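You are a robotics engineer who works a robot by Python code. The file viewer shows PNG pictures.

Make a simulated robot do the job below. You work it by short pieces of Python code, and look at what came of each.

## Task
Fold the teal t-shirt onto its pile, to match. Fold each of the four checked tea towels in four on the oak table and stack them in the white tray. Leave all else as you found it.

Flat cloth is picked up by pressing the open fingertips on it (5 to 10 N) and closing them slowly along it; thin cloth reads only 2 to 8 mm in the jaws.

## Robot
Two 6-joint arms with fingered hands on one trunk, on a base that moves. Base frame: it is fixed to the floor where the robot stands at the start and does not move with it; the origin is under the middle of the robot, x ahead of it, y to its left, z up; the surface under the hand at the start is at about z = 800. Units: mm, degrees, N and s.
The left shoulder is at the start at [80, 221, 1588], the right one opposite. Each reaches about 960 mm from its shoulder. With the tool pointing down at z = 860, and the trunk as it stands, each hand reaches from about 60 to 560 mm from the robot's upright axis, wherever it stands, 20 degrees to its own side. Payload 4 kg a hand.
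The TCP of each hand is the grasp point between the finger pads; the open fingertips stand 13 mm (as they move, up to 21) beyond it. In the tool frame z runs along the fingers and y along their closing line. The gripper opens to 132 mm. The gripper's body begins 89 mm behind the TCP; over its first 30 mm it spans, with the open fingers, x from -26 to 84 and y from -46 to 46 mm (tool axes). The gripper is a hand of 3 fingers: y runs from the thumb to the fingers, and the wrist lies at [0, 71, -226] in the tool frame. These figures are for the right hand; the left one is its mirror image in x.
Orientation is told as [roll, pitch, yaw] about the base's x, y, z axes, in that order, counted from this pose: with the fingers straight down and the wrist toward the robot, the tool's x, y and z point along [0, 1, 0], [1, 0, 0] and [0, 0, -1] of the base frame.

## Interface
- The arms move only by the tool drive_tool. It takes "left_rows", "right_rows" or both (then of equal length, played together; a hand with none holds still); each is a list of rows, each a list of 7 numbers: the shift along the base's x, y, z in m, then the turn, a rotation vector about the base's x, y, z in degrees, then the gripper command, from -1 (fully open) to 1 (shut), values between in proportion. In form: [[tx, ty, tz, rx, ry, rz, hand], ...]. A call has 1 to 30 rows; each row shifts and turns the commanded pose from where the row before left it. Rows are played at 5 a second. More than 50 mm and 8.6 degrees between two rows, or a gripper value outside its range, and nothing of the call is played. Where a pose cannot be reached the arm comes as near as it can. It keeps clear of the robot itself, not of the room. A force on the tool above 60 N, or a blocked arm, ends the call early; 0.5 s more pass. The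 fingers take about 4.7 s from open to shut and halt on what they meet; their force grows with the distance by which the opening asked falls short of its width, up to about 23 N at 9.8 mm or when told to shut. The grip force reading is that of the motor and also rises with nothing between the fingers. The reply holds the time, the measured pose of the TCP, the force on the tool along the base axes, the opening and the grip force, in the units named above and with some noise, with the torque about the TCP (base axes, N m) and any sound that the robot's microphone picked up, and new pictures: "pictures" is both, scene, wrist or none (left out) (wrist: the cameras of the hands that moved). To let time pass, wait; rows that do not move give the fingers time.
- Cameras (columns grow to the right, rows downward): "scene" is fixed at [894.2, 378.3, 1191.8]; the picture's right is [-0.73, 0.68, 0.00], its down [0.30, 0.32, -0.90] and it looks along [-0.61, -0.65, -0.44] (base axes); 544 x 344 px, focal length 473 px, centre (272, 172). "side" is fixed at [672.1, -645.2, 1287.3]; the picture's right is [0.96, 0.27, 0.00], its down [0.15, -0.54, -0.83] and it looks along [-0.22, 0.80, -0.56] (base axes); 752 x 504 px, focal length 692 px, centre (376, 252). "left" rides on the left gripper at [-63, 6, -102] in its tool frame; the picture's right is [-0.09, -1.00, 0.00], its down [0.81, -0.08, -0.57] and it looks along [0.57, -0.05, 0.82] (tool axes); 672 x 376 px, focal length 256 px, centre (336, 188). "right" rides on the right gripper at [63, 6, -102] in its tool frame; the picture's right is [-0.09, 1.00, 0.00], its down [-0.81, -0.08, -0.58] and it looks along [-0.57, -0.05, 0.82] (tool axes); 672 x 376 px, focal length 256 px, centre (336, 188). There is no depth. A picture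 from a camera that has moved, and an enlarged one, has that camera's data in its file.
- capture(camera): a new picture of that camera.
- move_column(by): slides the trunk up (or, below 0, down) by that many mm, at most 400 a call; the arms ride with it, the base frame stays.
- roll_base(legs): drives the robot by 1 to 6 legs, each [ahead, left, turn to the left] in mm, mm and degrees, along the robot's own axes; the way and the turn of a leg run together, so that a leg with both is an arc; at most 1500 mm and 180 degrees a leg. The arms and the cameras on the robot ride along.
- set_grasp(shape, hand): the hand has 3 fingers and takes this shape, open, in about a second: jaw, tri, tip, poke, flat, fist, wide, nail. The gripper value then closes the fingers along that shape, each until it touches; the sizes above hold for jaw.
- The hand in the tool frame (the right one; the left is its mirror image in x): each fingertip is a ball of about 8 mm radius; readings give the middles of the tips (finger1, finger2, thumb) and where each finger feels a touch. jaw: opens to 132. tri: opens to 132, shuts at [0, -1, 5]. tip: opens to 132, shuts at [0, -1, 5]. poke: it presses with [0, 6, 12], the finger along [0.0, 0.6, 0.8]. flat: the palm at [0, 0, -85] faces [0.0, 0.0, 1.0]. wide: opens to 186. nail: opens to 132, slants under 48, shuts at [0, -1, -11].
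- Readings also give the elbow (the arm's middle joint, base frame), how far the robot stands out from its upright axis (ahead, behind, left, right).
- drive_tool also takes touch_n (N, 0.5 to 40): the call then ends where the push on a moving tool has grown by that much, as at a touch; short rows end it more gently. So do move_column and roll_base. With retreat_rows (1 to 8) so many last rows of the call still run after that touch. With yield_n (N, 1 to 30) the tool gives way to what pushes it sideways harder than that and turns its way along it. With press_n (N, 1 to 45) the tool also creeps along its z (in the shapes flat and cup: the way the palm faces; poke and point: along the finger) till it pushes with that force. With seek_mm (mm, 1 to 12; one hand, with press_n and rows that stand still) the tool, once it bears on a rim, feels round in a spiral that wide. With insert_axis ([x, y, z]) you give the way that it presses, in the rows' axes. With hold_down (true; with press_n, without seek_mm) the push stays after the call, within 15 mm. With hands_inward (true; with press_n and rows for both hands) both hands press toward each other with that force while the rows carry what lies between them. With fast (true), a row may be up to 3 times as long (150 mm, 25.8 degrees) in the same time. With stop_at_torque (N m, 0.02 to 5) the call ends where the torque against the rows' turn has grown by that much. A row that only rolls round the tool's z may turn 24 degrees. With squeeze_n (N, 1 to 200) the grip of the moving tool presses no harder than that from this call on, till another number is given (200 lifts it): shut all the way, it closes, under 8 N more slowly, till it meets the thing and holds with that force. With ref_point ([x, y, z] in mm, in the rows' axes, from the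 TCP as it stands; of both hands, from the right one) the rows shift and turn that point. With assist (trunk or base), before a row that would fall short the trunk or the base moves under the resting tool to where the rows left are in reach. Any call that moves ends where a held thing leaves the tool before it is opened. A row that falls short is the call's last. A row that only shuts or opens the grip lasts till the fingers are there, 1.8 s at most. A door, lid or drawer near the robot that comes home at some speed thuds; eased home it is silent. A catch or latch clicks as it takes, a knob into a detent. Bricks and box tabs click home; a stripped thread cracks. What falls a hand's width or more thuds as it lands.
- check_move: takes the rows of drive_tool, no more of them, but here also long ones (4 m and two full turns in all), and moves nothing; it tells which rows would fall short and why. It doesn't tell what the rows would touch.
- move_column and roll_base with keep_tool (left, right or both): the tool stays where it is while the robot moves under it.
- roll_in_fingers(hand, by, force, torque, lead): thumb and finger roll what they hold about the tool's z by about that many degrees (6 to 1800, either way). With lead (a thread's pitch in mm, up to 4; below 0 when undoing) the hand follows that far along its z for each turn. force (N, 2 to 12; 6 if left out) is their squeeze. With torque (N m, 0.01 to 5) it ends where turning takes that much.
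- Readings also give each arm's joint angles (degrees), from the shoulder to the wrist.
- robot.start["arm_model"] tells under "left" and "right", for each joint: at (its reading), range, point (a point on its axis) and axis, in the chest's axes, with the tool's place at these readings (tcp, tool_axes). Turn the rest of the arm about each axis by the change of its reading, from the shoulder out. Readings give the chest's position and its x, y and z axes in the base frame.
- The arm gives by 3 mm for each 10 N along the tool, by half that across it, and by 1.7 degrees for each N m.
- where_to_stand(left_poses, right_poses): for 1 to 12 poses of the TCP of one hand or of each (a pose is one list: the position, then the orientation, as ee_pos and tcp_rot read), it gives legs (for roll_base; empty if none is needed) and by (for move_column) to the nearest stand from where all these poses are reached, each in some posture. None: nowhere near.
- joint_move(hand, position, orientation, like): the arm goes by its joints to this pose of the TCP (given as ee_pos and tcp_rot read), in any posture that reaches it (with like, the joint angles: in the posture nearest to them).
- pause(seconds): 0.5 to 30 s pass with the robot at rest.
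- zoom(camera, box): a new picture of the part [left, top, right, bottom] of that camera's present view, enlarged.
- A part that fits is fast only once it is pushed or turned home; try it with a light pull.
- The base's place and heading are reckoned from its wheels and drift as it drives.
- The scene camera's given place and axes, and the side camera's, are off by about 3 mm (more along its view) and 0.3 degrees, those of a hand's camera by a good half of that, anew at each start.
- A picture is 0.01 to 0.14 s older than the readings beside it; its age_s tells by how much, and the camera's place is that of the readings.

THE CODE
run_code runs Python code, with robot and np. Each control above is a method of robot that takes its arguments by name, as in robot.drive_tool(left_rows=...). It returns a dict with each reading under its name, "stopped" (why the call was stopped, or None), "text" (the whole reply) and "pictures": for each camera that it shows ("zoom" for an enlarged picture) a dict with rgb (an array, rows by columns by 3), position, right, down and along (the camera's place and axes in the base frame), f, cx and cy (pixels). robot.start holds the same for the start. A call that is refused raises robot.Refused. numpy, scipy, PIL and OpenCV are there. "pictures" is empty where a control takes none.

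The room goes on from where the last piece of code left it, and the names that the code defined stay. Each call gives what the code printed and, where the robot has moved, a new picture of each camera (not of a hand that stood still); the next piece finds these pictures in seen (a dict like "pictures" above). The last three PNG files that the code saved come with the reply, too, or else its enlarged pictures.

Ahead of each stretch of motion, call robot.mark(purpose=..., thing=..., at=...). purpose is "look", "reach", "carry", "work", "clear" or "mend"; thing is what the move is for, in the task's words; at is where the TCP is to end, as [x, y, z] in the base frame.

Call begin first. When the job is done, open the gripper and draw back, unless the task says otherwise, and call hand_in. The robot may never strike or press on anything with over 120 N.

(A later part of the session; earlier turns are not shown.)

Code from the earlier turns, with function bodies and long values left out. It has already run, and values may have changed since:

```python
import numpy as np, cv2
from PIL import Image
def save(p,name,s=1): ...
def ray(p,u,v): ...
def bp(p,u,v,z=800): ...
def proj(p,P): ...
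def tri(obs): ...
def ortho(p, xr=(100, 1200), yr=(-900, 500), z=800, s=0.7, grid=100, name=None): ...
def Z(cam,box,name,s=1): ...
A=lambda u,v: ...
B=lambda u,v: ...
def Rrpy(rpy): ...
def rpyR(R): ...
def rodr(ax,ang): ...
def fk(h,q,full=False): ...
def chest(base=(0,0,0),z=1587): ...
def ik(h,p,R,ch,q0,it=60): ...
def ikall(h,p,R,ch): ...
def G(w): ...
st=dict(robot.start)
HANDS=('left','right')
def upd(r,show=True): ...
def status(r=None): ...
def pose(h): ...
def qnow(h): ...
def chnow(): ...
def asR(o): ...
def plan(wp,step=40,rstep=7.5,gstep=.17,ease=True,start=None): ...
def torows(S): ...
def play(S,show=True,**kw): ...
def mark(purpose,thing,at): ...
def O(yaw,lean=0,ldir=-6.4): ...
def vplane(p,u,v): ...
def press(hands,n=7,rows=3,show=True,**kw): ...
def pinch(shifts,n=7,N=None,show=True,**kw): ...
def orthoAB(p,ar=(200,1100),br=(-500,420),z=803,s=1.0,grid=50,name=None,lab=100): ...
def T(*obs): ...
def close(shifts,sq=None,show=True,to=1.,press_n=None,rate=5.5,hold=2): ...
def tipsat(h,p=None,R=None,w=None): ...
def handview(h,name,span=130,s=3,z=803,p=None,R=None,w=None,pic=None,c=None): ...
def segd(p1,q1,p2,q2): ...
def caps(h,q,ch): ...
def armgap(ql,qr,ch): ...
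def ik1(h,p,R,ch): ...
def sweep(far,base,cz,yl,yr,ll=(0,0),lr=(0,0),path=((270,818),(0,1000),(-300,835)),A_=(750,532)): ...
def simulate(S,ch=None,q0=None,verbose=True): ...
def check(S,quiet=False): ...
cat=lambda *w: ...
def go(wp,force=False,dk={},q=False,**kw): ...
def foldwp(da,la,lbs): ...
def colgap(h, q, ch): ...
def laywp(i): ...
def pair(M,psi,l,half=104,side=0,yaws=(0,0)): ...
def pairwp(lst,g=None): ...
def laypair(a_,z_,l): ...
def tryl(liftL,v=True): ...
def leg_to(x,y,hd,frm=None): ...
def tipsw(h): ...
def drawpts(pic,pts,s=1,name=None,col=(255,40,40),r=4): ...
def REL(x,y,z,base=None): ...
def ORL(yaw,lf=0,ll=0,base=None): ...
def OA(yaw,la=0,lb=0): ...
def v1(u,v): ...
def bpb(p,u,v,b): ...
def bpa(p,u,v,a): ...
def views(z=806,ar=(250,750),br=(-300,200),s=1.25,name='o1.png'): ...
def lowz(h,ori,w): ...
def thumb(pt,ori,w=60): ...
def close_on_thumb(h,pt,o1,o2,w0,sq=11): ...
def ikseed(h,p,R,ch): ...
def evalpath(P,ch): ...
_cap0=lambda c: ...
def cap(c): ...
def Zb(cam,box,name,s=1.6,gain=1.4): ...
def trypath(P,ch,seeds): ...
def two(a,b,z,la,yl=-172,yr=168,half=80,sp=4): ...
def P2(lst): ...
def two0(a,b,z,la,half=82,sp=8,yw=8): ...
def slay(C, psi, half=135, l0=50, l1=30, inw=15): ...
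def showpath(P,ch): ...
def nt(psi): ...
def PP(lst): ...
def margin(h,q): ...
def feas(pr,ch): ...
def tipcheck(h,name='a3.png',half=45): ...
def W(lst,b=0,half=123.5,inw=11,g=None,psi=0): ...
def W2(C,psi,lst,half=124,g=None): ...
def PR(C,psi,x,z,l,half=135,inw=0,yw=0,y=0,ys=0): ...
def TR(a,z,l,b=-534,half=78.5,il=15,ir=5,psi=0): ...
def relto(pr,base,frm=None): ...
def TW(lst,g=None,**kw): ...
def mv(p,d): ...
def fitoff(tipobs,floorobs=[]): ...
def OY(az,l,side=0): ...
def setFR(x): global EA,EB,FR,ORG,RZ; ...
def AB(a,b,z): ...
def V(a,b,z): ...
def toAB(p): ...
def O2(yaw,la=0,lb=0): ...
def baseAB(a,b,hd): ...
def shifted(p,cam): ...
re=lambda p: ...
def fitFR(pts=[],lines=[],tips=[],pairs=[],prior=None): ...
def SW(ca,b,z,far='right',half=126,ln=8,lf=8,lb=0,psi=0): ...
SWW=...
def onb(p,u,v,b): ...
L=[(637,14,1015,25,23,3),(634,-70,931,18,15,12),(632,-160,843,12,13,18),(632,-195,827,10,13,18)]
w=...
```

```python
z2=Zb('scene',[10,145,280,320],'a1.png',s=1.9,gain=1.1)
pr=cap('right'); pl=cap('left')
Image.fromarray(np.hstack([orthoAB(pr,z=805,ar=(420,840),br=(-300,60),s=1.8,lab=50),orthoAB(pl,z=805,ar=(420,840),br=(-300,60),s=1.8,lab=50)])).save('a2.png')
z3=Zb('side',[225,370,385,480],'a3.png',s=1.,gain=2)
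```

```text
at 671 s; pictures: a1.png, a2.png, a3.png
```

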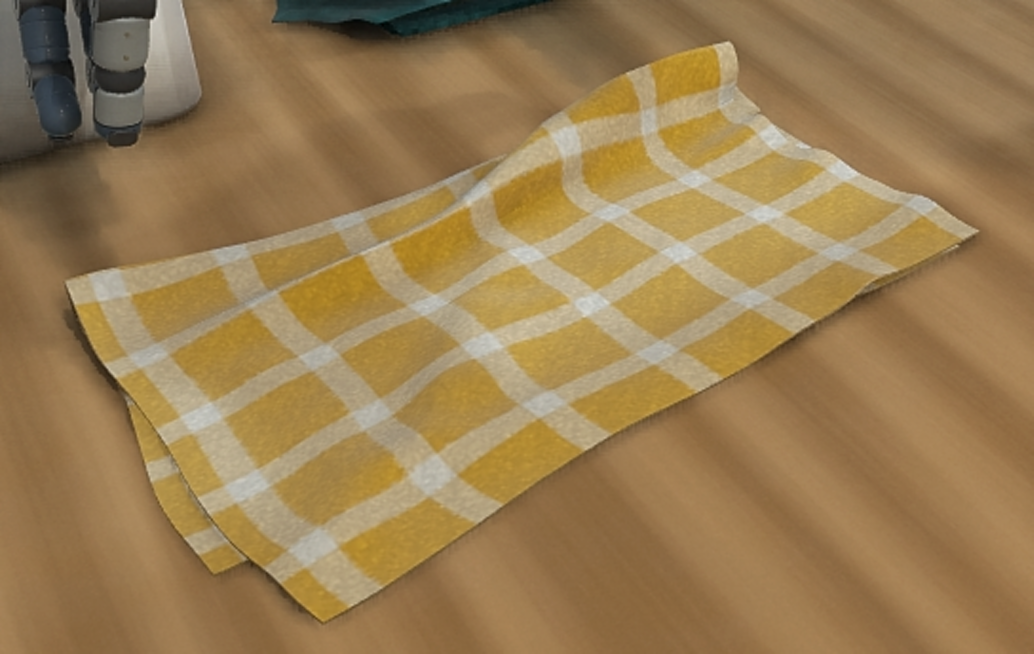

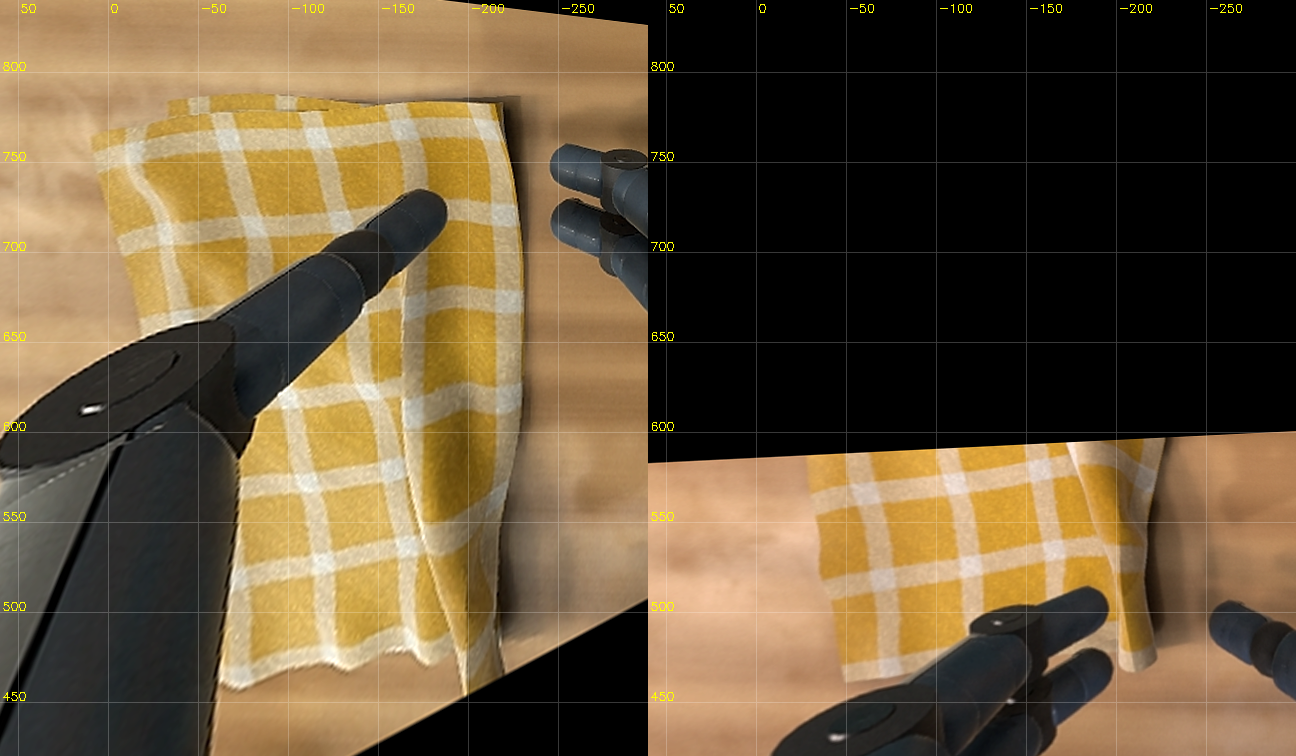

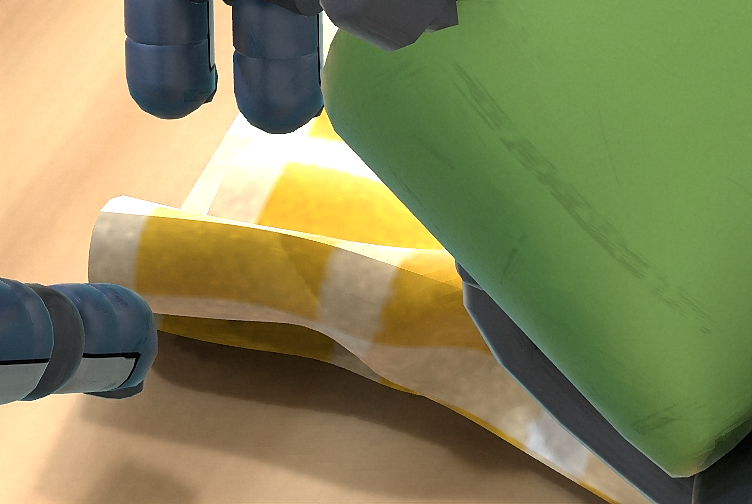

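```python
print(st['left_fingertips'],st['right_fingertips'])
def fing(h,a,b,z,ori,g=None):
    tp=np.array(st[h+'_fingertips']); m=(tp[0]+tp[1])/2; R=asR(ori)
    return (AB(a,b,z)-R@m,ori,g)
oL=OA(104,12,-12); oL2=OA(96,12,-12)
l1=fing('left',738.5,-7,822,oL); l2=fing('left',750,-43,815,oL2)
print(toAB(l1[0]),toAB(l2[0]),[toAB(t).round() for t in tipsat('left',l1[0],l1[1])])
ch=chnow()
for rp in [(AB(765,-150,850),OA(-90,12,18)),(AB(765,-170,850),OA(-90,12,18)),(AB(765,-243,876),OA(-90,12,18))]:
    print(feas({'left':l2[:2],'right':rp},ch),feas({'left':l1[:2],'right':rp},ch))
```

```text
[[-12.1, 24.9, 4.8], [11.7, 23.6, 4.7], [-0.1, -26.7, 4.3]] [[13.0, 24.7, 4.3], [-11.7, 24.5, 5.2], [-0.3, -26.1, 3.4]]
[742.6 -29.  832.6] [750.8 -65.6 825. ] [array([727.,  -9., 820.]), array([750.,  -3., 823.]), array([749., -54., 835.])]
(-11, 175, 34) (21, 160, 42)
(7, 175, 34) (40, 160, 40)
(84, 175, 30) (117, 160, 30)
at 671 s; pictures: none, as the robot has not moved
```

```python
oL=OA(104,3,-12); oL2=OA(96,1.5,-12)
l0=fing('left',738.5,-7,840,oL); l1=fing('left',738.5,-7,819,oL)
mark('mend','yellow tea towel',l1[0])
r=go({'left':[(AB(540,-140,890),OA(92,10,6),None),(AB(660,-50,875),OA(99,6,-6),None),l0,l1]},q=True,step=35)
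handview('left','a2.png',span=110,s=3.2,z=805)
```

```text
t 673.6 stopped None base [220.1, -79.5, -8.5] chest [223.6, -81.2, 1586.9]
  left [735.1, -164.3, 828.4] [-0.2, 12.0, 95.7] F [-0.3, -0.5, 0.8] w 33.3 gf 0.0 q [-16.  18.  42.  64. -49.  79.]
  right [714.4, -377.8, 876.3] [11.5, 18.3, -96.1] F [0.2, 0.1, 0.0] w 33.1 gf 0.1 q [ 19.  15.  52.  58. -87.  52.]
    left joints allow a turn about the tool's z of [30.0, -40.0]
at 674 s; pictures: scene, left, side, a2.png
```

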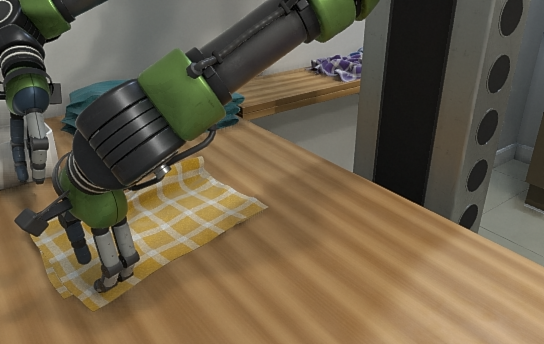

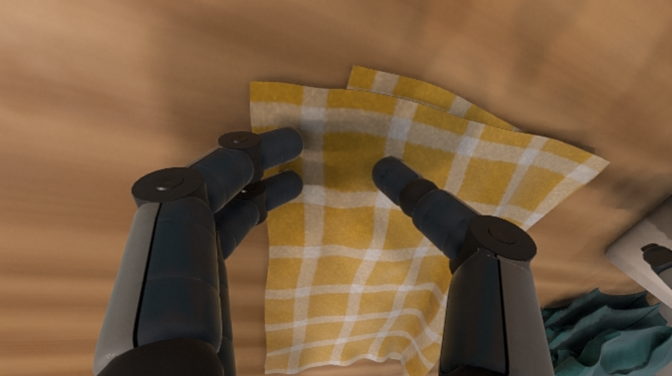

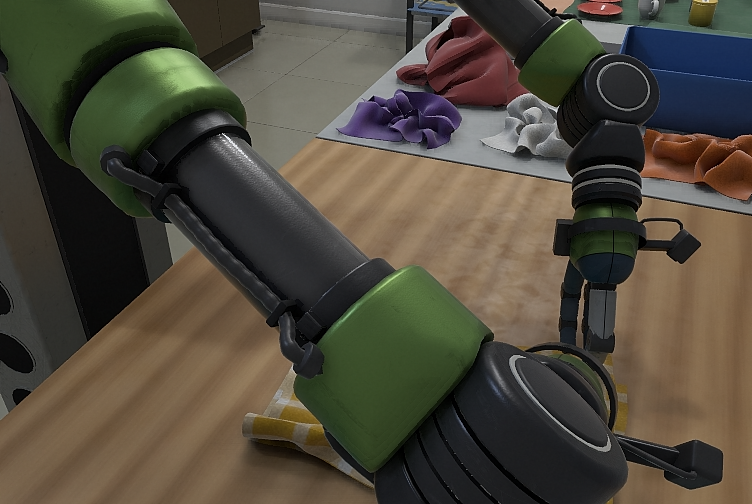

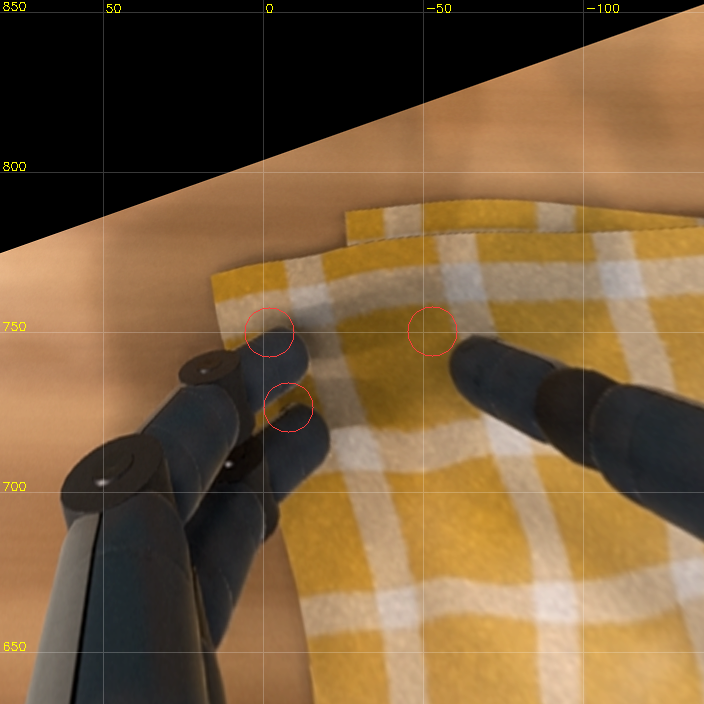

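```python
l1=fing('left',738.5,-2,814.5,oL)
r=go({'left':[l1]},q=True,step=10)
press(['left'],3.5,rows=3)
tp=np.mean([toAB(t) for t in tipsat('left')[:2]],0); print(tp)
l2=fing('left',tp[0]+12,tp[1]-38,tp[2],oL2)
mark('mend','yellow tea towel',l2[0])
r=go({'left':[l2]},q=True,step=7,dk=dict(press_n=3.5))
handview('left','a2.png',span=130,s=2.8,z=805)
z2=Zb('scene',[10,145,280,320],'a1.png',s=1.6,gain=1.1)
```

```text
t 674.7 stopped None base [220.1, -79.5, -8.5] chest [223.7, -81.1, 1586.9]
  left [735.5, -161.4, 824.5] [-0.1, 12.6, 95.7] F [-0.7, -0.1, 0.9] w 33.3 gf 0.0 q [-15.  18.  40.  66. -49.  77.]
  right [714.7, -377.8, 876.4] [11.5, 18.3, -96.1] F [0.1, 0.0, 0.1] w 33.1 gf 0.1 q [ 19.  15.  52.  58. -87.  52.]
    left joints allow a turn about the tool's z of [30.0, -40.0]
t 675.9 stopped None base [220.1, -79.5, -8.5] chest [223.8, -81.2, 1586.9]
  left [735.2, -161.9, 821.5] [0.0, 12.5, 95.7] F [-0.3, 0.1, 0.7] w 33.3 gf 0.0 q [-15.  19.  38.  67. -49.  76.]
  right [714.7, -377.8, 876.3] [11.5, 18.3, -96.1] F [0.5, -0.6, 0.0] w 33.1 gf 0.1 q [ 19.  15.  52.  58. -87.  52.]
    left_mean force [-0.29, -0.07, 0.58]
    right_mean force [0.33, -0.05, 0.07]
    left joints allow a turn about the tool's z of [20.0, -40.0]
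[738.1  -2.5 811.2]
NOT PLAYED
left n 7 maxerr 5.2@7 qmin [-19.  20.  14.  67. -49.  61.] qmax [-15.  33.  36.  74. -48.  75.] dq 8 elbow z 1248
  arm gap 87@7
left hand would fall short: row 7 (row 7: the arm is stretched; short by 4.0 mm and 1.0 degrees; the last pose is in reach with the trunk moved by -100.0 mm; with assist the robot looks for a place from which the rows are in reach)
at 676 s; pictures: scene, left, side, a2.png, a1.png
```

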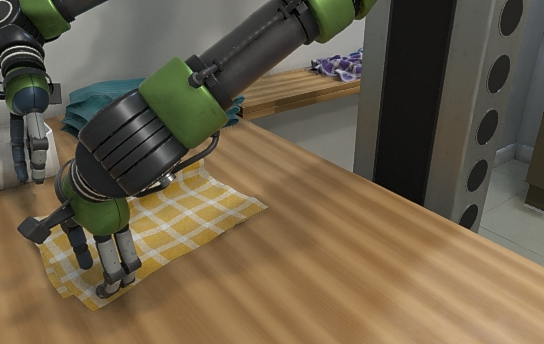

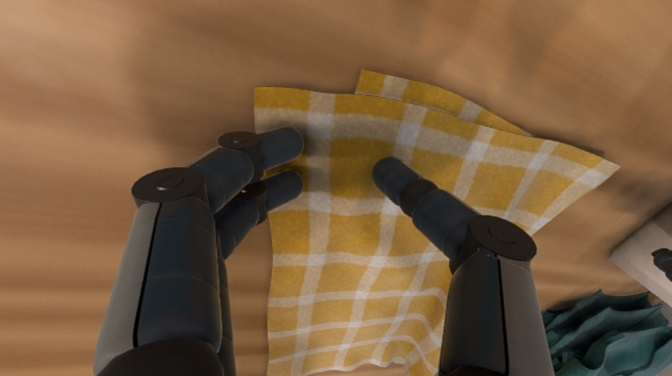

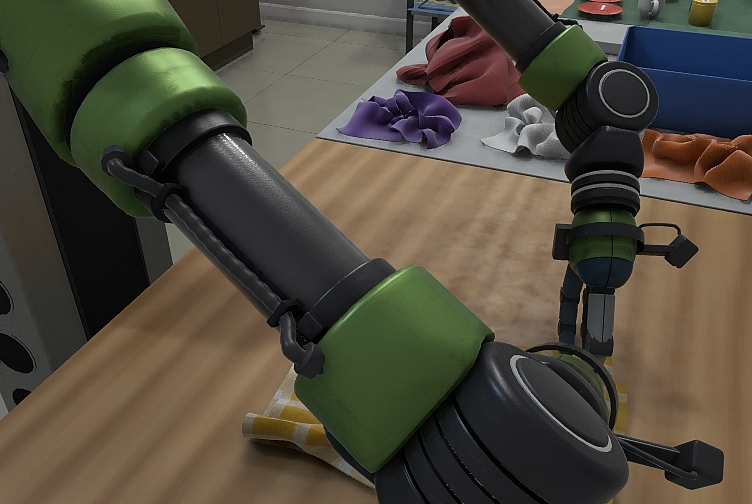

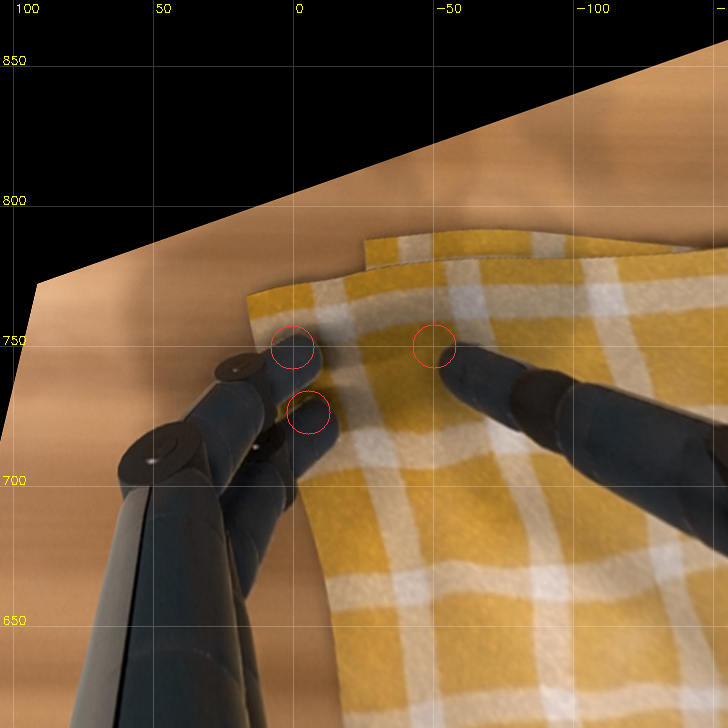

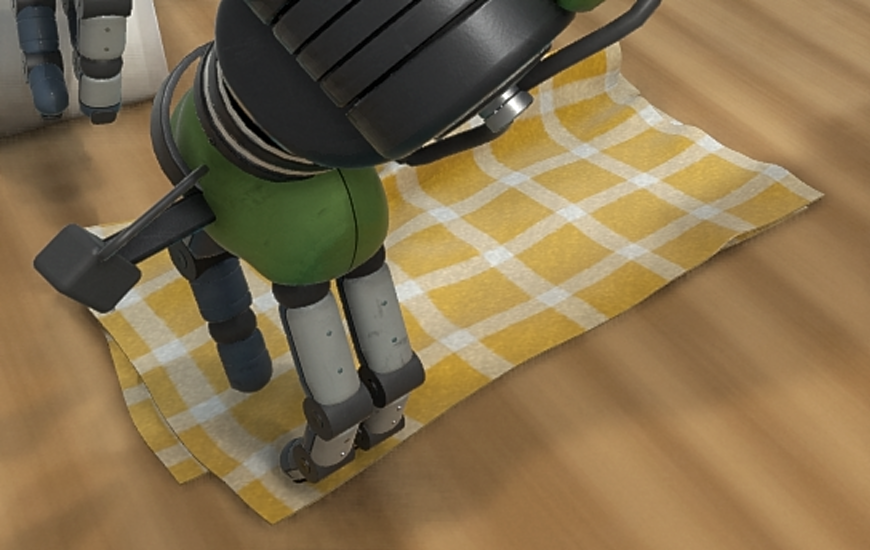

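```python
for o in [(104,3,-12),(104,5,-12),(100,5,-12),(104,7,-12),(100,5,-16),(104,5,-16),(100,5,-8)]:
    l2=fing('left',749,-40.5,809.5,OA(*o)); S=plan({'left':[l2]},step=7); print(o); simulate(S)
```

```text
(104, 3, -12)
left n 7 maxerr 0.2@7 qmin [-20.  20.  18.  67. -49.  66.] qmax [-15.  30.  36.  76. -43.  75.] dq 4 elbow z 1248
  arm gap 90@7
(104, 5, -12)
left n 7 maxerr 0.2@3 qmin [-20.  20.  25.  67. -49.  68.] qmax [-15.  26.  36.  74. -42.  75.] dq 2 elbow z 1248
  arm gap 89@7
(100, 5, -12)
left n 7 maxerr 0.2@2 qmin [-20.  20.  23.  67. -49.  64.] qmax [-15.  28.  36.  74. -44.  75.] dq 3 elbow z 1248
  arm gap 88@7
(104, 7, -12)
left n 7 maxerr 0.2@4 qmin [-20.  20.  29.  67. -49.  68.] qmax [-15.  24.  36.  74. -41.  75.] dq 1 elbow z 1248
  arm gap 89@7
(100, 5, -16)
left n 7 maxerr 0.2@6 qmin [-18.  20.  16.  67. -49.  56.] qmax [-15.  30.  36.  81. -47.  75.] dq 4 elbow z 1248
  arm gap 91@7
(104, 5, -16)
left n 7 maxerr 0.2@0 qmin [-18.  20.  21.  67. -49.  61.] qmax [-15.  28.  36.  81. -45.  75.] dq 3 elbow z 1248
  arm gap 92@7
(100, 5, -8)
left n 7 maxerr 0.2@3 qmin [-22.  20.  25.  67. -49.  71.] qmax [-15.  27.  36.  68. -42.  75.] dq 2 elbow z 1248
  arm gap 86@7
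at 676 s; pictures: none, as the robot has not moved
```

```python
press(['left'],4,rows=3)
tp=np.mean([toAB(t) for t in tipsat('left')[:2]],0); print(tp)
l2=fing('left',749,-40.5,tp[2],OA(102,4.5,-12))
r=go({'left':[l2]},q=True,step=7,dk=dict(press_n=4))
handview('left','a2.png',span=130,s=2.8,z=805)
z2=Zb('scene',[10,145,280,320],'a1.png',s=1.6,gain=1.1)
```

```text
t 676.9 stopped None base [220.1, -79.5, -8.5] chest [223.5, -81.0, 1586.9]
  left [735.8, -162.5, 820.4] [-0.1, 12.5, 95.7] F [-0.2, 0.6, 2.4] w 33.5 gf 0.0 q [-15.  20.  37.  67. -48.  75.]
  right [714.5, -377.7, 876.3] [11.5, 18.3, -96.1] F [0.5, 0.0, -0.2] w 33.1 gf 0.1 q [ 19.  15.  52.  58. -87.  52.]
    left_mean force [-0.41, 0.21, 1.31]
    right_mean force [0.3, -0.08, 0.07]
    left joints allow a turn about the tool's z of [20.0, -40.0]
[738.7  -2.9 810.1]
t 679.2 stopped None base [220.1, -79.5, -8.5] chest [223.9, -81.3, 1586.9]
  left [739.1, -199.3, 822.0] [-1.8, 12.7, 93.6] F [0.0, -0.1, 0.1] w 33.8 gf 0.0 q [-20.  24.  29.  71. -44.  71.]
  right [714.9, -377.9, 876.3] [11.5, 18.3, -96.1] F [0.6, 0.0, 0.3] w 33.1 gf 0.1 q [ 19.  15.  52.  58. -87.  52.]
    left joints allow a turn about the tool's z of [10.0, -40.0]
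at 679 s; pictures: scene, left, side, a2.png, a1.png
```

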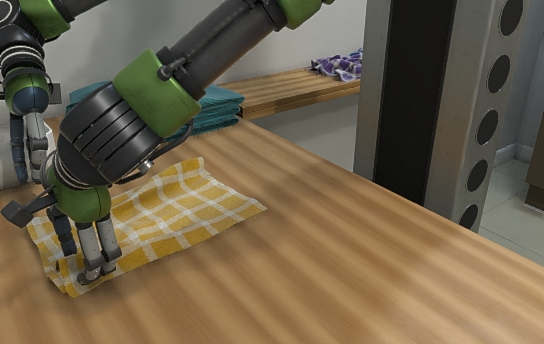

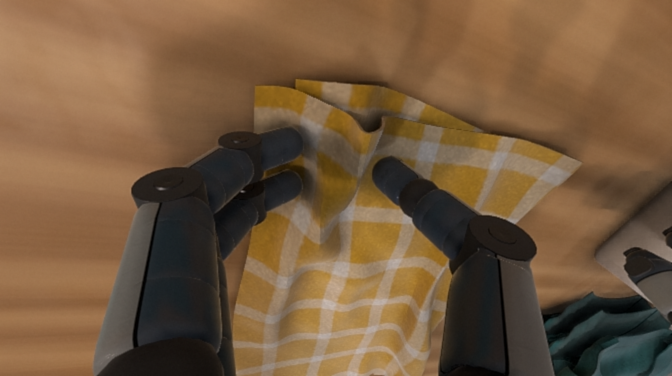

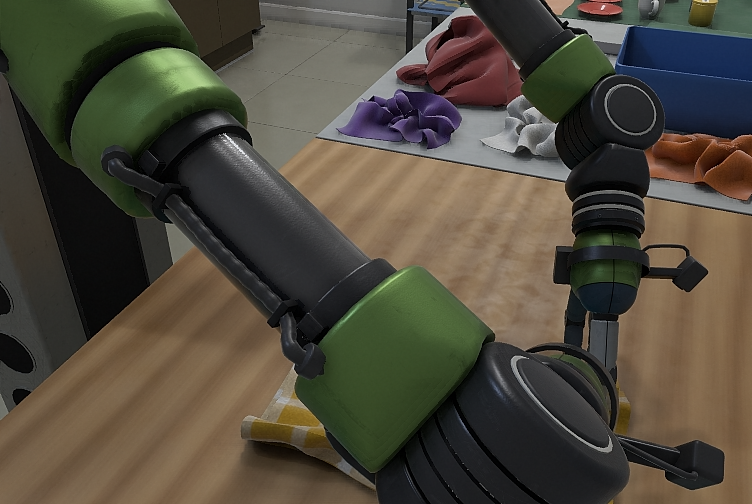

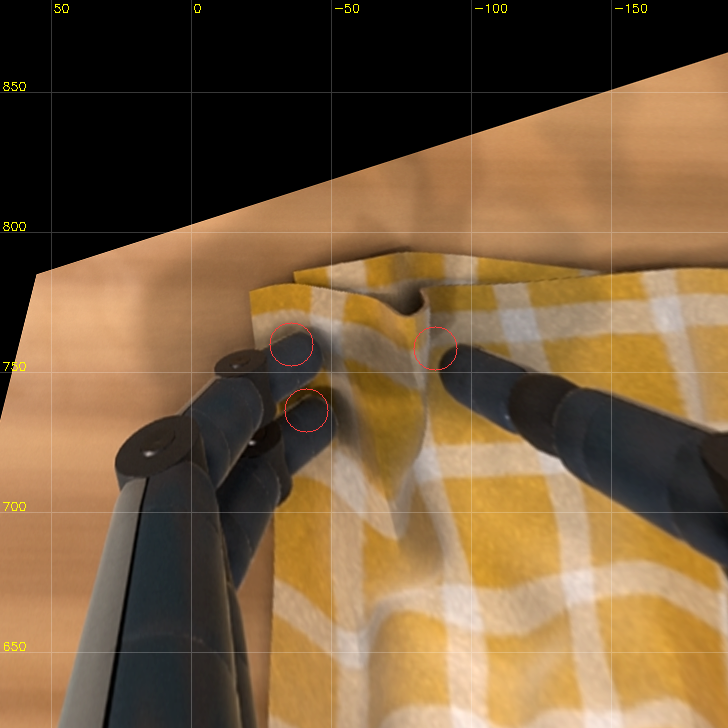

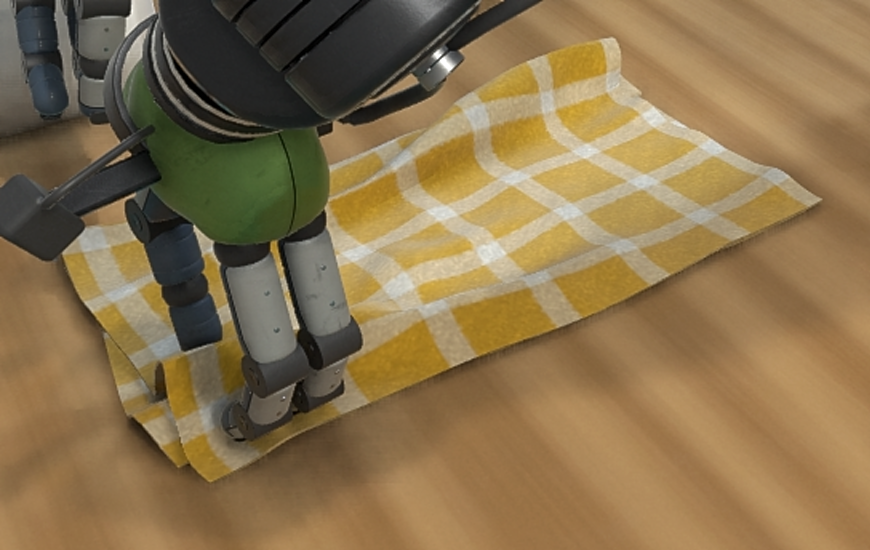

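```python
oL3=OA(102,6.5,-12)
la_=fing('left',749,-43,819,oL3); lb_=fing('left',750,-54,818,oL3); lc=fing('left',750,-55,814,oL3)
oR=OA(-90,8,18)
rp=[(AB(760,-225,868),oR,G(16)),(AB(756,-200,845),oR,G(6)),(AB(755,-192,828),oR,G(4))]
S=plan({'left':[la_,lb_,lc],'right':rp},step=16); simulate(S); check(S)
# fine clearance between the two hands' fingers
print([toAB(t).round() for t in tipsat('left',lc[0],lc[1])],[toAB(t).round() for t in tipsat('right',rp[-1][0],oR,4)])
```

```text
left n 6 maxerr 0.2@1 qmin [-22.  22.  26.  70. -44.  68.] qmax [-20.  26.  34.  74. -42.  72.] dq 4 elbow z 1254
right n 6 maxerr 0.1@1 qmin [ 12.  16.  28.  58. -87.  45.] qmax [ 19.  24.  50.  61. -75.  53.] dq 7 elbow z 1237
  arm gap 11@6
every row is in reach
[array([738., -57., 813.]), array([762., -52., 814.]), array([ 760., -103.,  826.])] [array([ 768., -201.,  822.]), array([ 744., -200.,  818.]), array([ 755., -180.,  828.])]
at 679 s; pictures: scene, side
```

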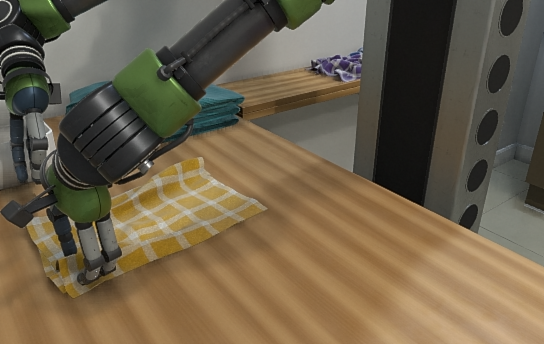

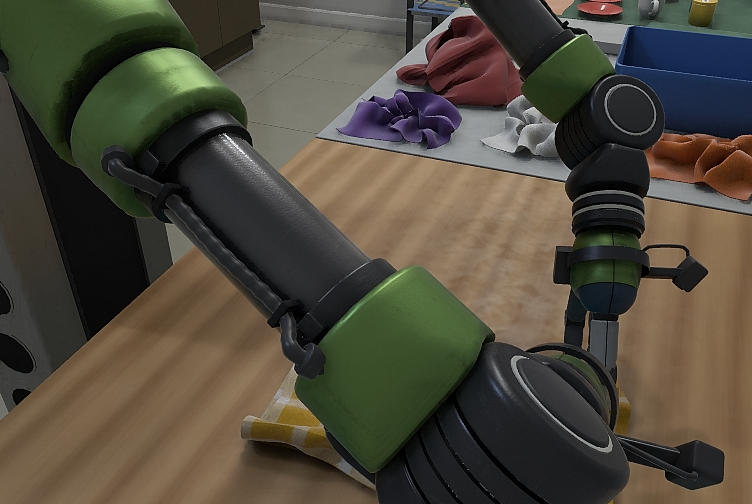

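```python
for la in (3,5,8):
    oR=OA(-90,la,18); S=plan({'right':[(AB(756,-190,828),oR,G(4)),(AB(757,-240,821),oR,G(4))]},step=16); print(la); simulate(S)
```

```text
3
right n 9 maxerr 20.0@9 qmin [ 11.  16.   6.  57. -87.  39.] qmax [ 19.  36.  50.  61. -72.  52.] dq 14 elbow z 1237
  arm gap 25@5
5
right n 9 maxerr 16.6@9 qmin [ 11.  16.   6.  58. -87.  37.] qmax [ 19.  35.  50.  62. -72.  52.] dq 10 elbow z 1237
  arm gap 25@5
8
right n 9 maxerr 7.6@9 qmin [ 12.  16.   3.  58. -87.  31.] qmax [ 19.  36.  50.  62. -72.  52.] dq 11 elbow z 1237
  arm gap 25@5
at 679 s; pictures: none, as the robot has not moved
```

```python
oR=OA(-90,3,18)
mark('mend','yellow tea towel',AB(756,-190,828))
oL3=OA(102,5,-12)
la_=fing('left',749,-43,820,oL3); lb_=fing('left',750,-55,819,oL3)
r=go({'left':[la_,lb_],'right':[(AB(760,-215,875),OA(-90,7,18),G(16)),(AB(757,-190,874),oR,G(4))]},step=16,q=True)
if r and not r['stopped']:
    upd(robot.move_column(by=-42,keep_tool='left'))
    print(toAB(pose('left')[0]),toAB(pose('right')[0]),st['right_fingertips'])
handview('left','a2.png',span=130,s=2.8,z=805)
handview('right','a1.png',span=130,s=2.8,z=805)
```

```text
t 681.5 stopped None base [220.1, -79.5, -8.5] chest [224.0, -81.2, 1586.9]
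  left [737.6, -215.6, 830.0] [-2.6, 12.7, 93.5] F [-0.2, -0.1, 0.6] w 33.8 gf 0.1 q [-22.  24.  33.  70. -43.  74.]
  right [724.5, -327.1, 874.2] [2.9, 17.6, -98.0] F [0.2, -0.2, 0.4] w 3.8 gf 0.1 q [ 11.  18.  48.  57. -84.  62.]
    left joints allow a turn about the tool's z of [10.0, -40.0]
    right joints allow a turn about the tool's z of [90.0, -260.0]
t 683.1 stopped None base [220.1, -79.5, -8.5] chest [223.8, -81.1, 1544.9]
  left [737.5, -214.9, 830.4] [-2.6, 12.7, 93.4] F [-0.1, 0.3, 0.5] w 33.8 gf 0.0 q [-22.  16.  52.  59. -49.  90.]
  right [724.5, -327.0, 832.2] [2.9, 17.6, -98.0] F [0.0, 0.0, 0.4] w 3.8 gf 0.1 q [ 11.  18.  48.  57. -84.  62.]
[753.7 -77.4 830.4] [ 757.  -190.2  832.2] [[11.2, 8.9, 4.8], [-12.1, 9.0, 4.5], [0.0, -10.4, 4.9]]
at 683 s; pictures: scene, right, left, side, a2.png, a1.png
```

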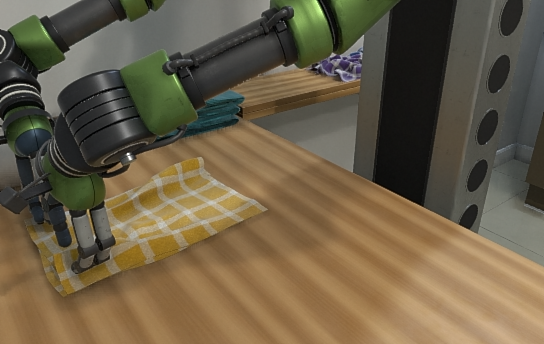

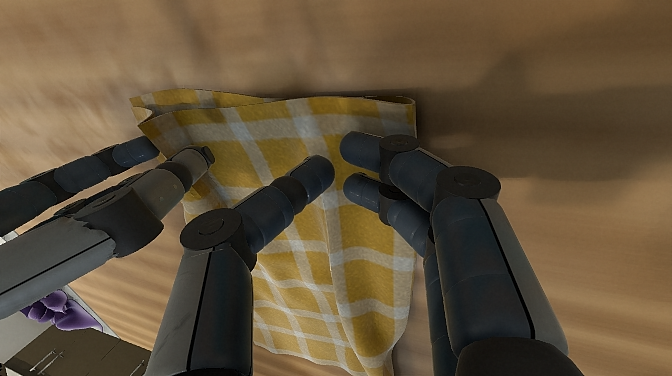

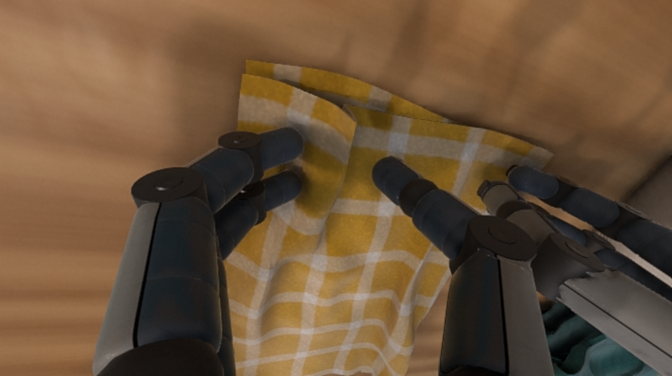

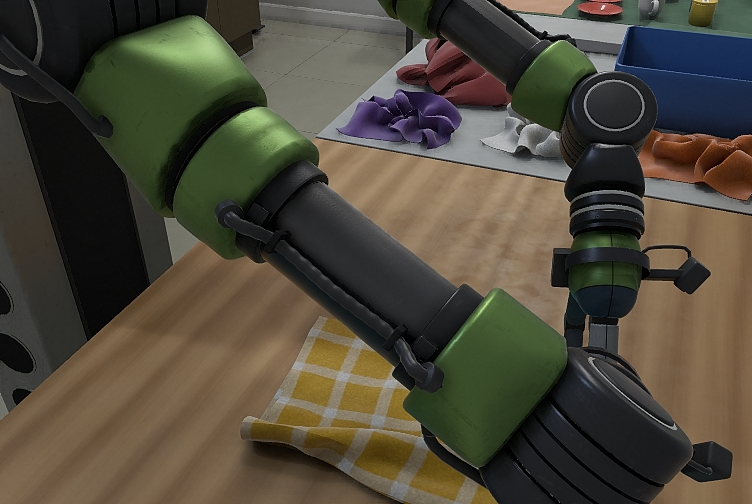

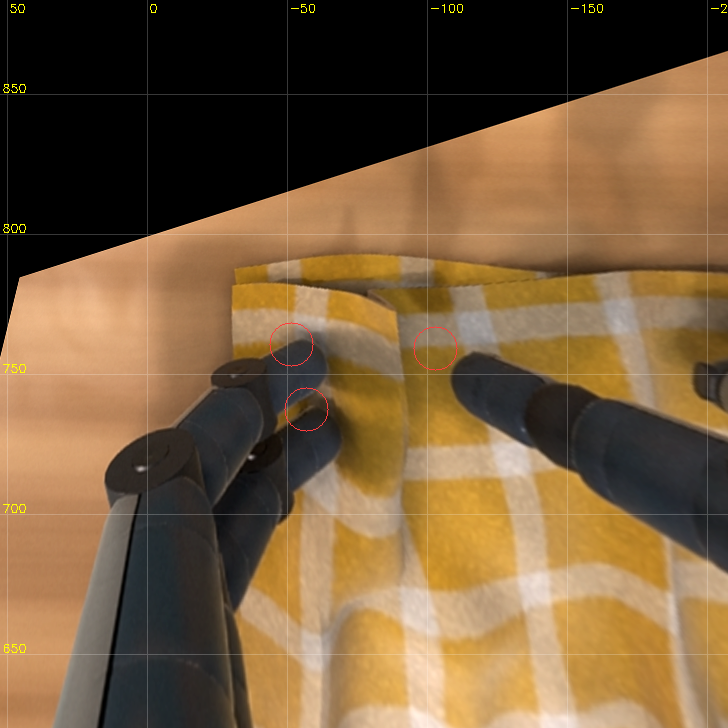

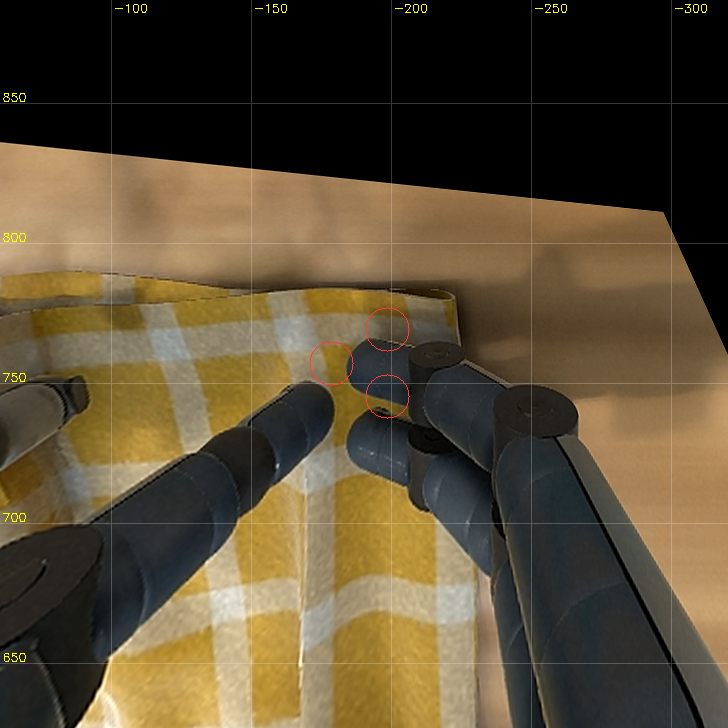

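```python
r=go({'left':[fing('left',750,-53,813.5,oL3)],'right':[(AB(757,-190,820),oR,None)]},step=10,q=True)
press(['left'],6,rows=4,hold_down=True)
press(['right'],3,rows=3)
p=toAB(pose('right')[0]); print(p)
mark('mend','yellow tea towel',AB(758,-232,p[2]))
r=go({'right':[(AB(758,p[1]-42,p[2]),oR,None)]},step=7,q=True,dk=dict(press_n=3))
handview('left','a2.png',span=130,s=2.8,z=805)
handview('right','a1.png',span=130,s=2.8,z=805)
```

```text
t 684.0 stopped None base [220.1, -79.5, -8.5] chest [224.1, -81.2, 1544.9]
  left [738.6, -213.8, 823.7] [-2.1, 12.9, 93.5] F [-0.2, -0.2, 0.6] w 33.8 gf 0.0 q [-21.  17.  50.  60. -49.  88.]
  right [724.7, -326.9, 820.0] [3.1, 18.0, -98.0] F [0.3, 0.0, 0.8] w 3.8 gf 0.0 q [ 11.  20.  43.  58. -82.  59.]
    left joints allow a turn about the tool's z of [50.0, -40.0]
    right joints allow a turn about the tool's z of [90.0, -40.0]
t 685.1 stopped None base [220.1, -79.5, -8.5] chest [223.1, -80.6, 1544.9]
  left [739.7, -215.0, 820.9] [-2.2, 12.9, 93.5] F [-0.7, 1.6, 6.3] w 33.7 gf 0.0 q [-21.  18.  48.  61. -48.  87.]
  right [724.1, -326.5, 820.0] [3.1, 18.0, -97.9] F [0.3, 0.0, 0.7] w 3.8 gf 0.2 q [ 11.  20.  42.  58. -82.  58.]
    left_mean force [-0.32, 0.6, 2.88]
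    left_still pressing with 6
    right_mean force [0.42, 0.06, 0.52]
    left joints allow a turn about the tool's z of [40.0, -40.0]
t 686.6 stopped None base [220.1, -79.5, -8.5] chest [222.7, -80.7, 1544.8]
  left [739.8, -215.1, 821.8] [-2.1, 12.8, 93.5] F [-1.0, 0.8, 5.7] w 32.8 gf 0.0 q [-21.  18.  48.  61. -48.  87.]
  right [724.7, -325.9, 818.2] [3.1, 18.0, -98.0] F [-0.3, -0.1, 2.7] w 4.7 gf 0.0 q [ 11.  20.  41.  58. -82.  58.]
    left_mean force [-0.92, 1.57, 6.97]
    left_still pressing with 6
    right_mean force [0.12, -0.36, 1.48]
    right joints allow a turn about the tool's z of [90.0, -40.0]
[ 757.  -189.1  818.2]
t 688.8 stopped None base [220.1, -79.5, -8.5] chest [222.0, -79.6, 1544.9]
  left [739.4, -215.3, 821.2] [-2.3, 13.0, 93.5] F [-0.2, -2.1, 5.9] w 32.6 gf 0.1 q [-21.  18.  47.  61. -48.  86.]
  right [721.8, -363.9, 815.8] [3.2, 18.5, -97.3] F [0.3, 6.7, 11.0] w 4.1 gf 0.0 q [ 16.  25.  32.  56. -84.  52.]
    left_still pressing with 6
    right joints allow a turn about the tool's z of [100.0, -10.0]
at 689 s; pictures: scene, right, left, side, a2.png, a1.png
```

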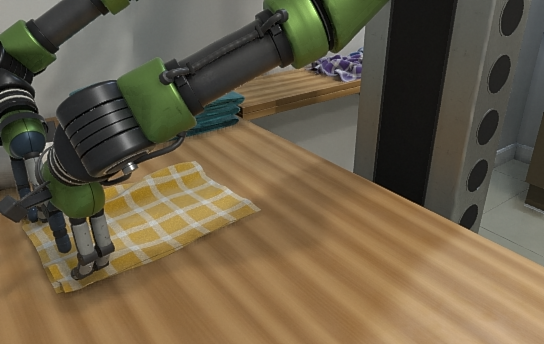

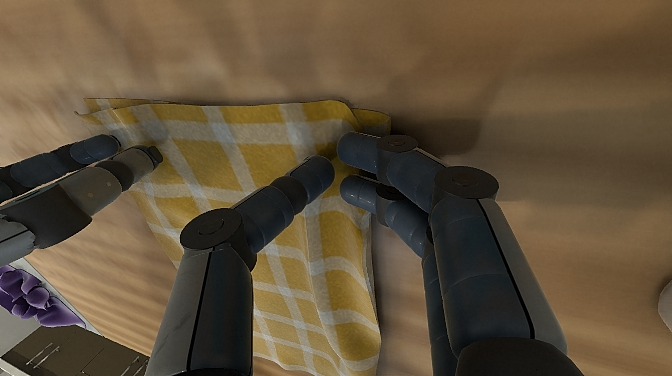

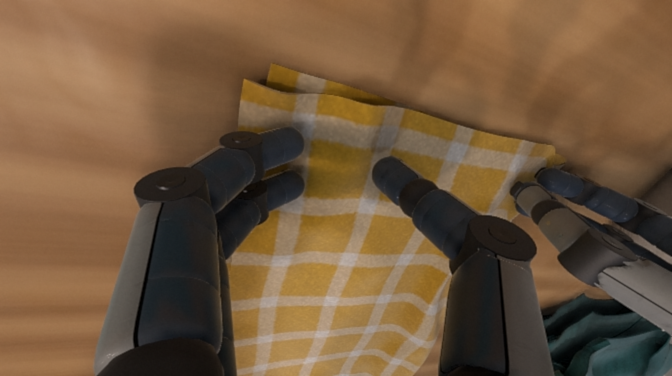

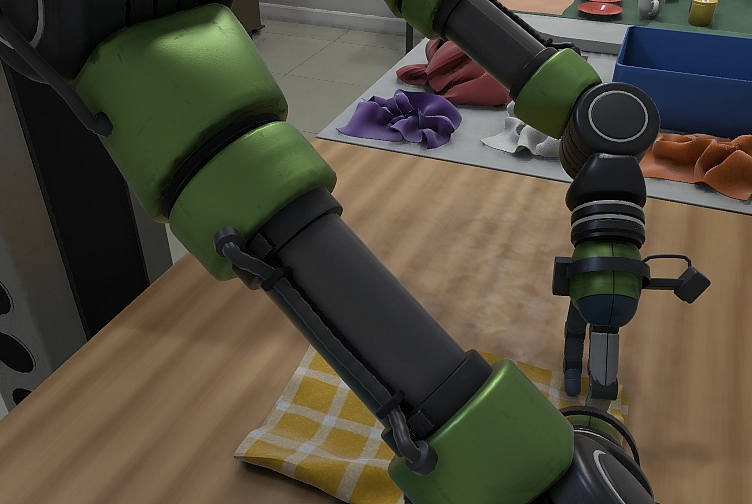

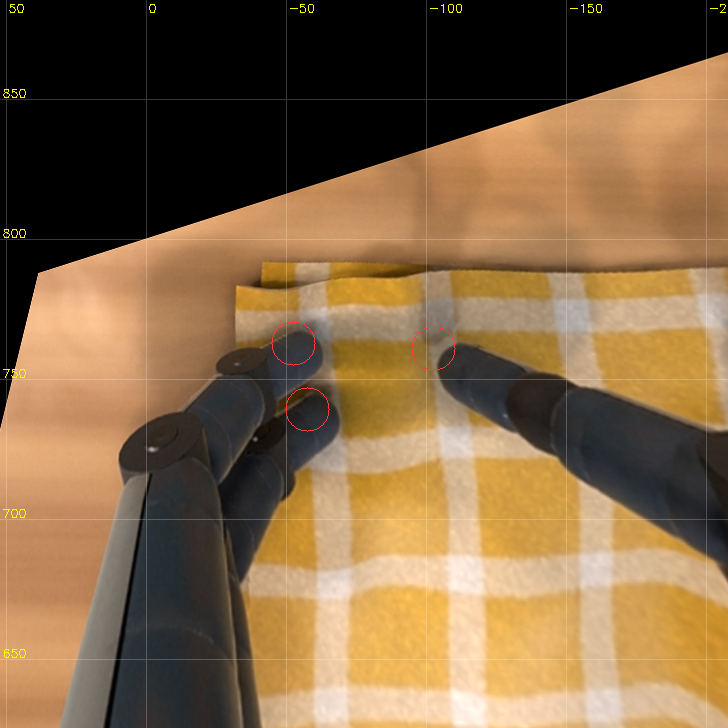

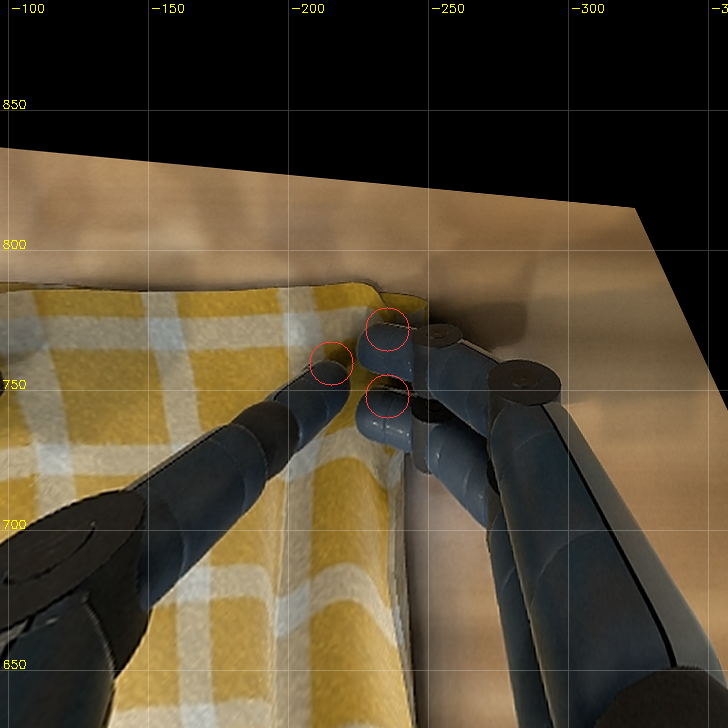

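```python
C=(626,-152); psi=2
hv=PR(C,psi,0,875,6,half=82,inw=10)
ch=chnow(); print(feas(hv,ch),feas(PR(C,psi,0,820,1.5,half=77.5,inw=10),ch),[feas(PR(C,psi,x,z,l,half=77.5,inw=10),ch) for x,z,l in [(0,900,9),(4,935,20),(25,935,27)]])
pl=toAB(pose('left')[0]); pr=toAB(pose('right')[0])
wp={'left':[(AB(pl[0],pl[1]+3,845),pose('left')[1],None),(AB(705,-45,885),OA(55,10,-12),G(45)),(hv['left'][0],hv['left'][1],G(56))],
    'right':[(AB(pr[0],pr[1]-2,842),pose('right')[1],None),(AB(705,-255,885),OA(-48,10,15),G(30)),(hv['right'][0],hv['right'][1],G(56))]}
S=plan(wp,step=30); simulate(S); check(S)
```

```text
None (13, 154, 2) [None, None, (12, 89, 5)]
left n 16 maxerr 0.1@16 qmin [ -32.    9.   46.   27. -107.   33.] qmax [-19.  19.  74.  62. -48.  90.] dq 6 elbow z 1181
right n 16 maxerr 20.3@14 qmin [   5.   -2.   29.    5. -115.  -10.] qmax [ 17.  27.  86.  57. -83.  57.] dq 10 elbow z 1169
  arm gap 22@16
right hand would fall short: row 10, 11, 12, 13, 14, 15 (row 10: joint 5 at its end (1 is at the shoulder); short by 4.0 mm and 3.0 degrees; no clear posture reaches the last pose from here; it does with the base -100.0 mm ahead and 0.0 to the left; it does with the tool turned by [9.0, -12.0, -1.0] degrees about the base axes; with assist the robot looks for a place from which the rows are in reach)
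at 689 s; pictures: scene, side
```

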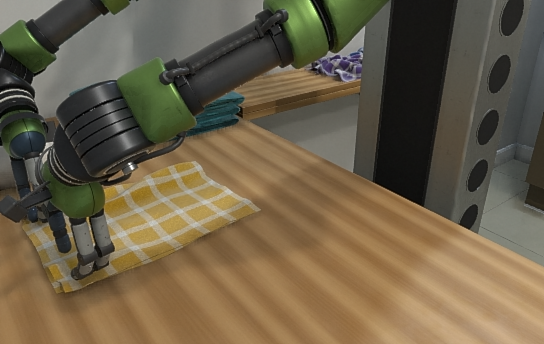

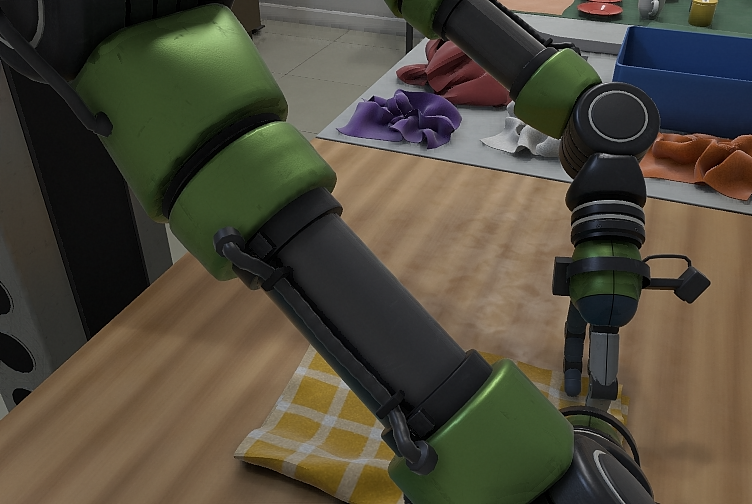

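```python
mark('clear','yellow tea towel',pose('left')[0]+[0,0,42])
upd(robot.move_column(by=42))
ch=chnow(); hv=PR(C,psi,0,872,9,half=82,inw=10)
print(feas(hv,ch),feas(PR(C,psi,0,820,1.5,half=77.5,inw=10),ch),[feas(PR(C,psi,x,z,l,half=77.5,inw=10),ch) for x,z,l in [(0,900,9),(4,950,20),(25,975,27)]])
wp={'left':[(AB(700,-55,880),OA(52,12,-12),G(45)),(hv['left'][0],hv['left'][1],G(56))],
    'right':[(AB(700,-248,880),OA(-45,12,14),G(30)),(hv['right'][0],hv['right'][1],G(56))]}
mark('reach','yellow tea towel',hv['left'][0])
r=go(wp,step=30,q=True)
Image.fromarray(np.hstack([orthoAB(cap(h),z=807,ar=(420,840),br=(-320,20),s=1.8,lab=50) for h in HANDS])).save('a2.png')
views(z=807,ar=(400,900),br=(-330,170),s=1.3)
```

```text
t 690.6 stopped None base [220.1, -79.5, -8.5] chest [224.6, -81.5, 1586.1]
  left [739.9, -215.8, 859.7] [-2.1, 12.9, 93.5] F [-0.4, 0.0, 0.5] w 33.1 gf 0.0 q [-21.  18.  47.  62. -48.  86.]
  right [721.0, -366.9, 853.4] [3.1, 18.2, -97.4] F [0.3, 0.0, 0.0] w 4.9 gf 0.0 q [ 16.  25.  32.  56. -84.  52.]
(22, 137, 5) (13, 164, 11) [(13, 133, 0), (13, 94, 2), (12, 87, 5)]
t 694.2 stopped None base [220.1, -79.5, -8.5] chest [223.0, -81.0, 1586.1]
  left [608.2, -188.3, 872.7] [-10.4, -9.0, -5.4] F [0.1, -0.4, 0.6] w 54.9 gf 0.1 q [-33.   9.  67.  25. -97.  30.]
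  right [590.5, -351.1, 872.6] [10.5, -9.0, -7.1] F [0.7, -0.3, 0.1] w 55.4 gf 0.0 q [   5.   -0.   79.    5. -110.  -11.]
    left joints allow a turn about the tool's z of [210.0, -120.0]
    right joints allow a turn about the tool's z of [180.0, -160.0]
at 694 s; pictures: scene, right, left, side, a2.png, o1.png
```

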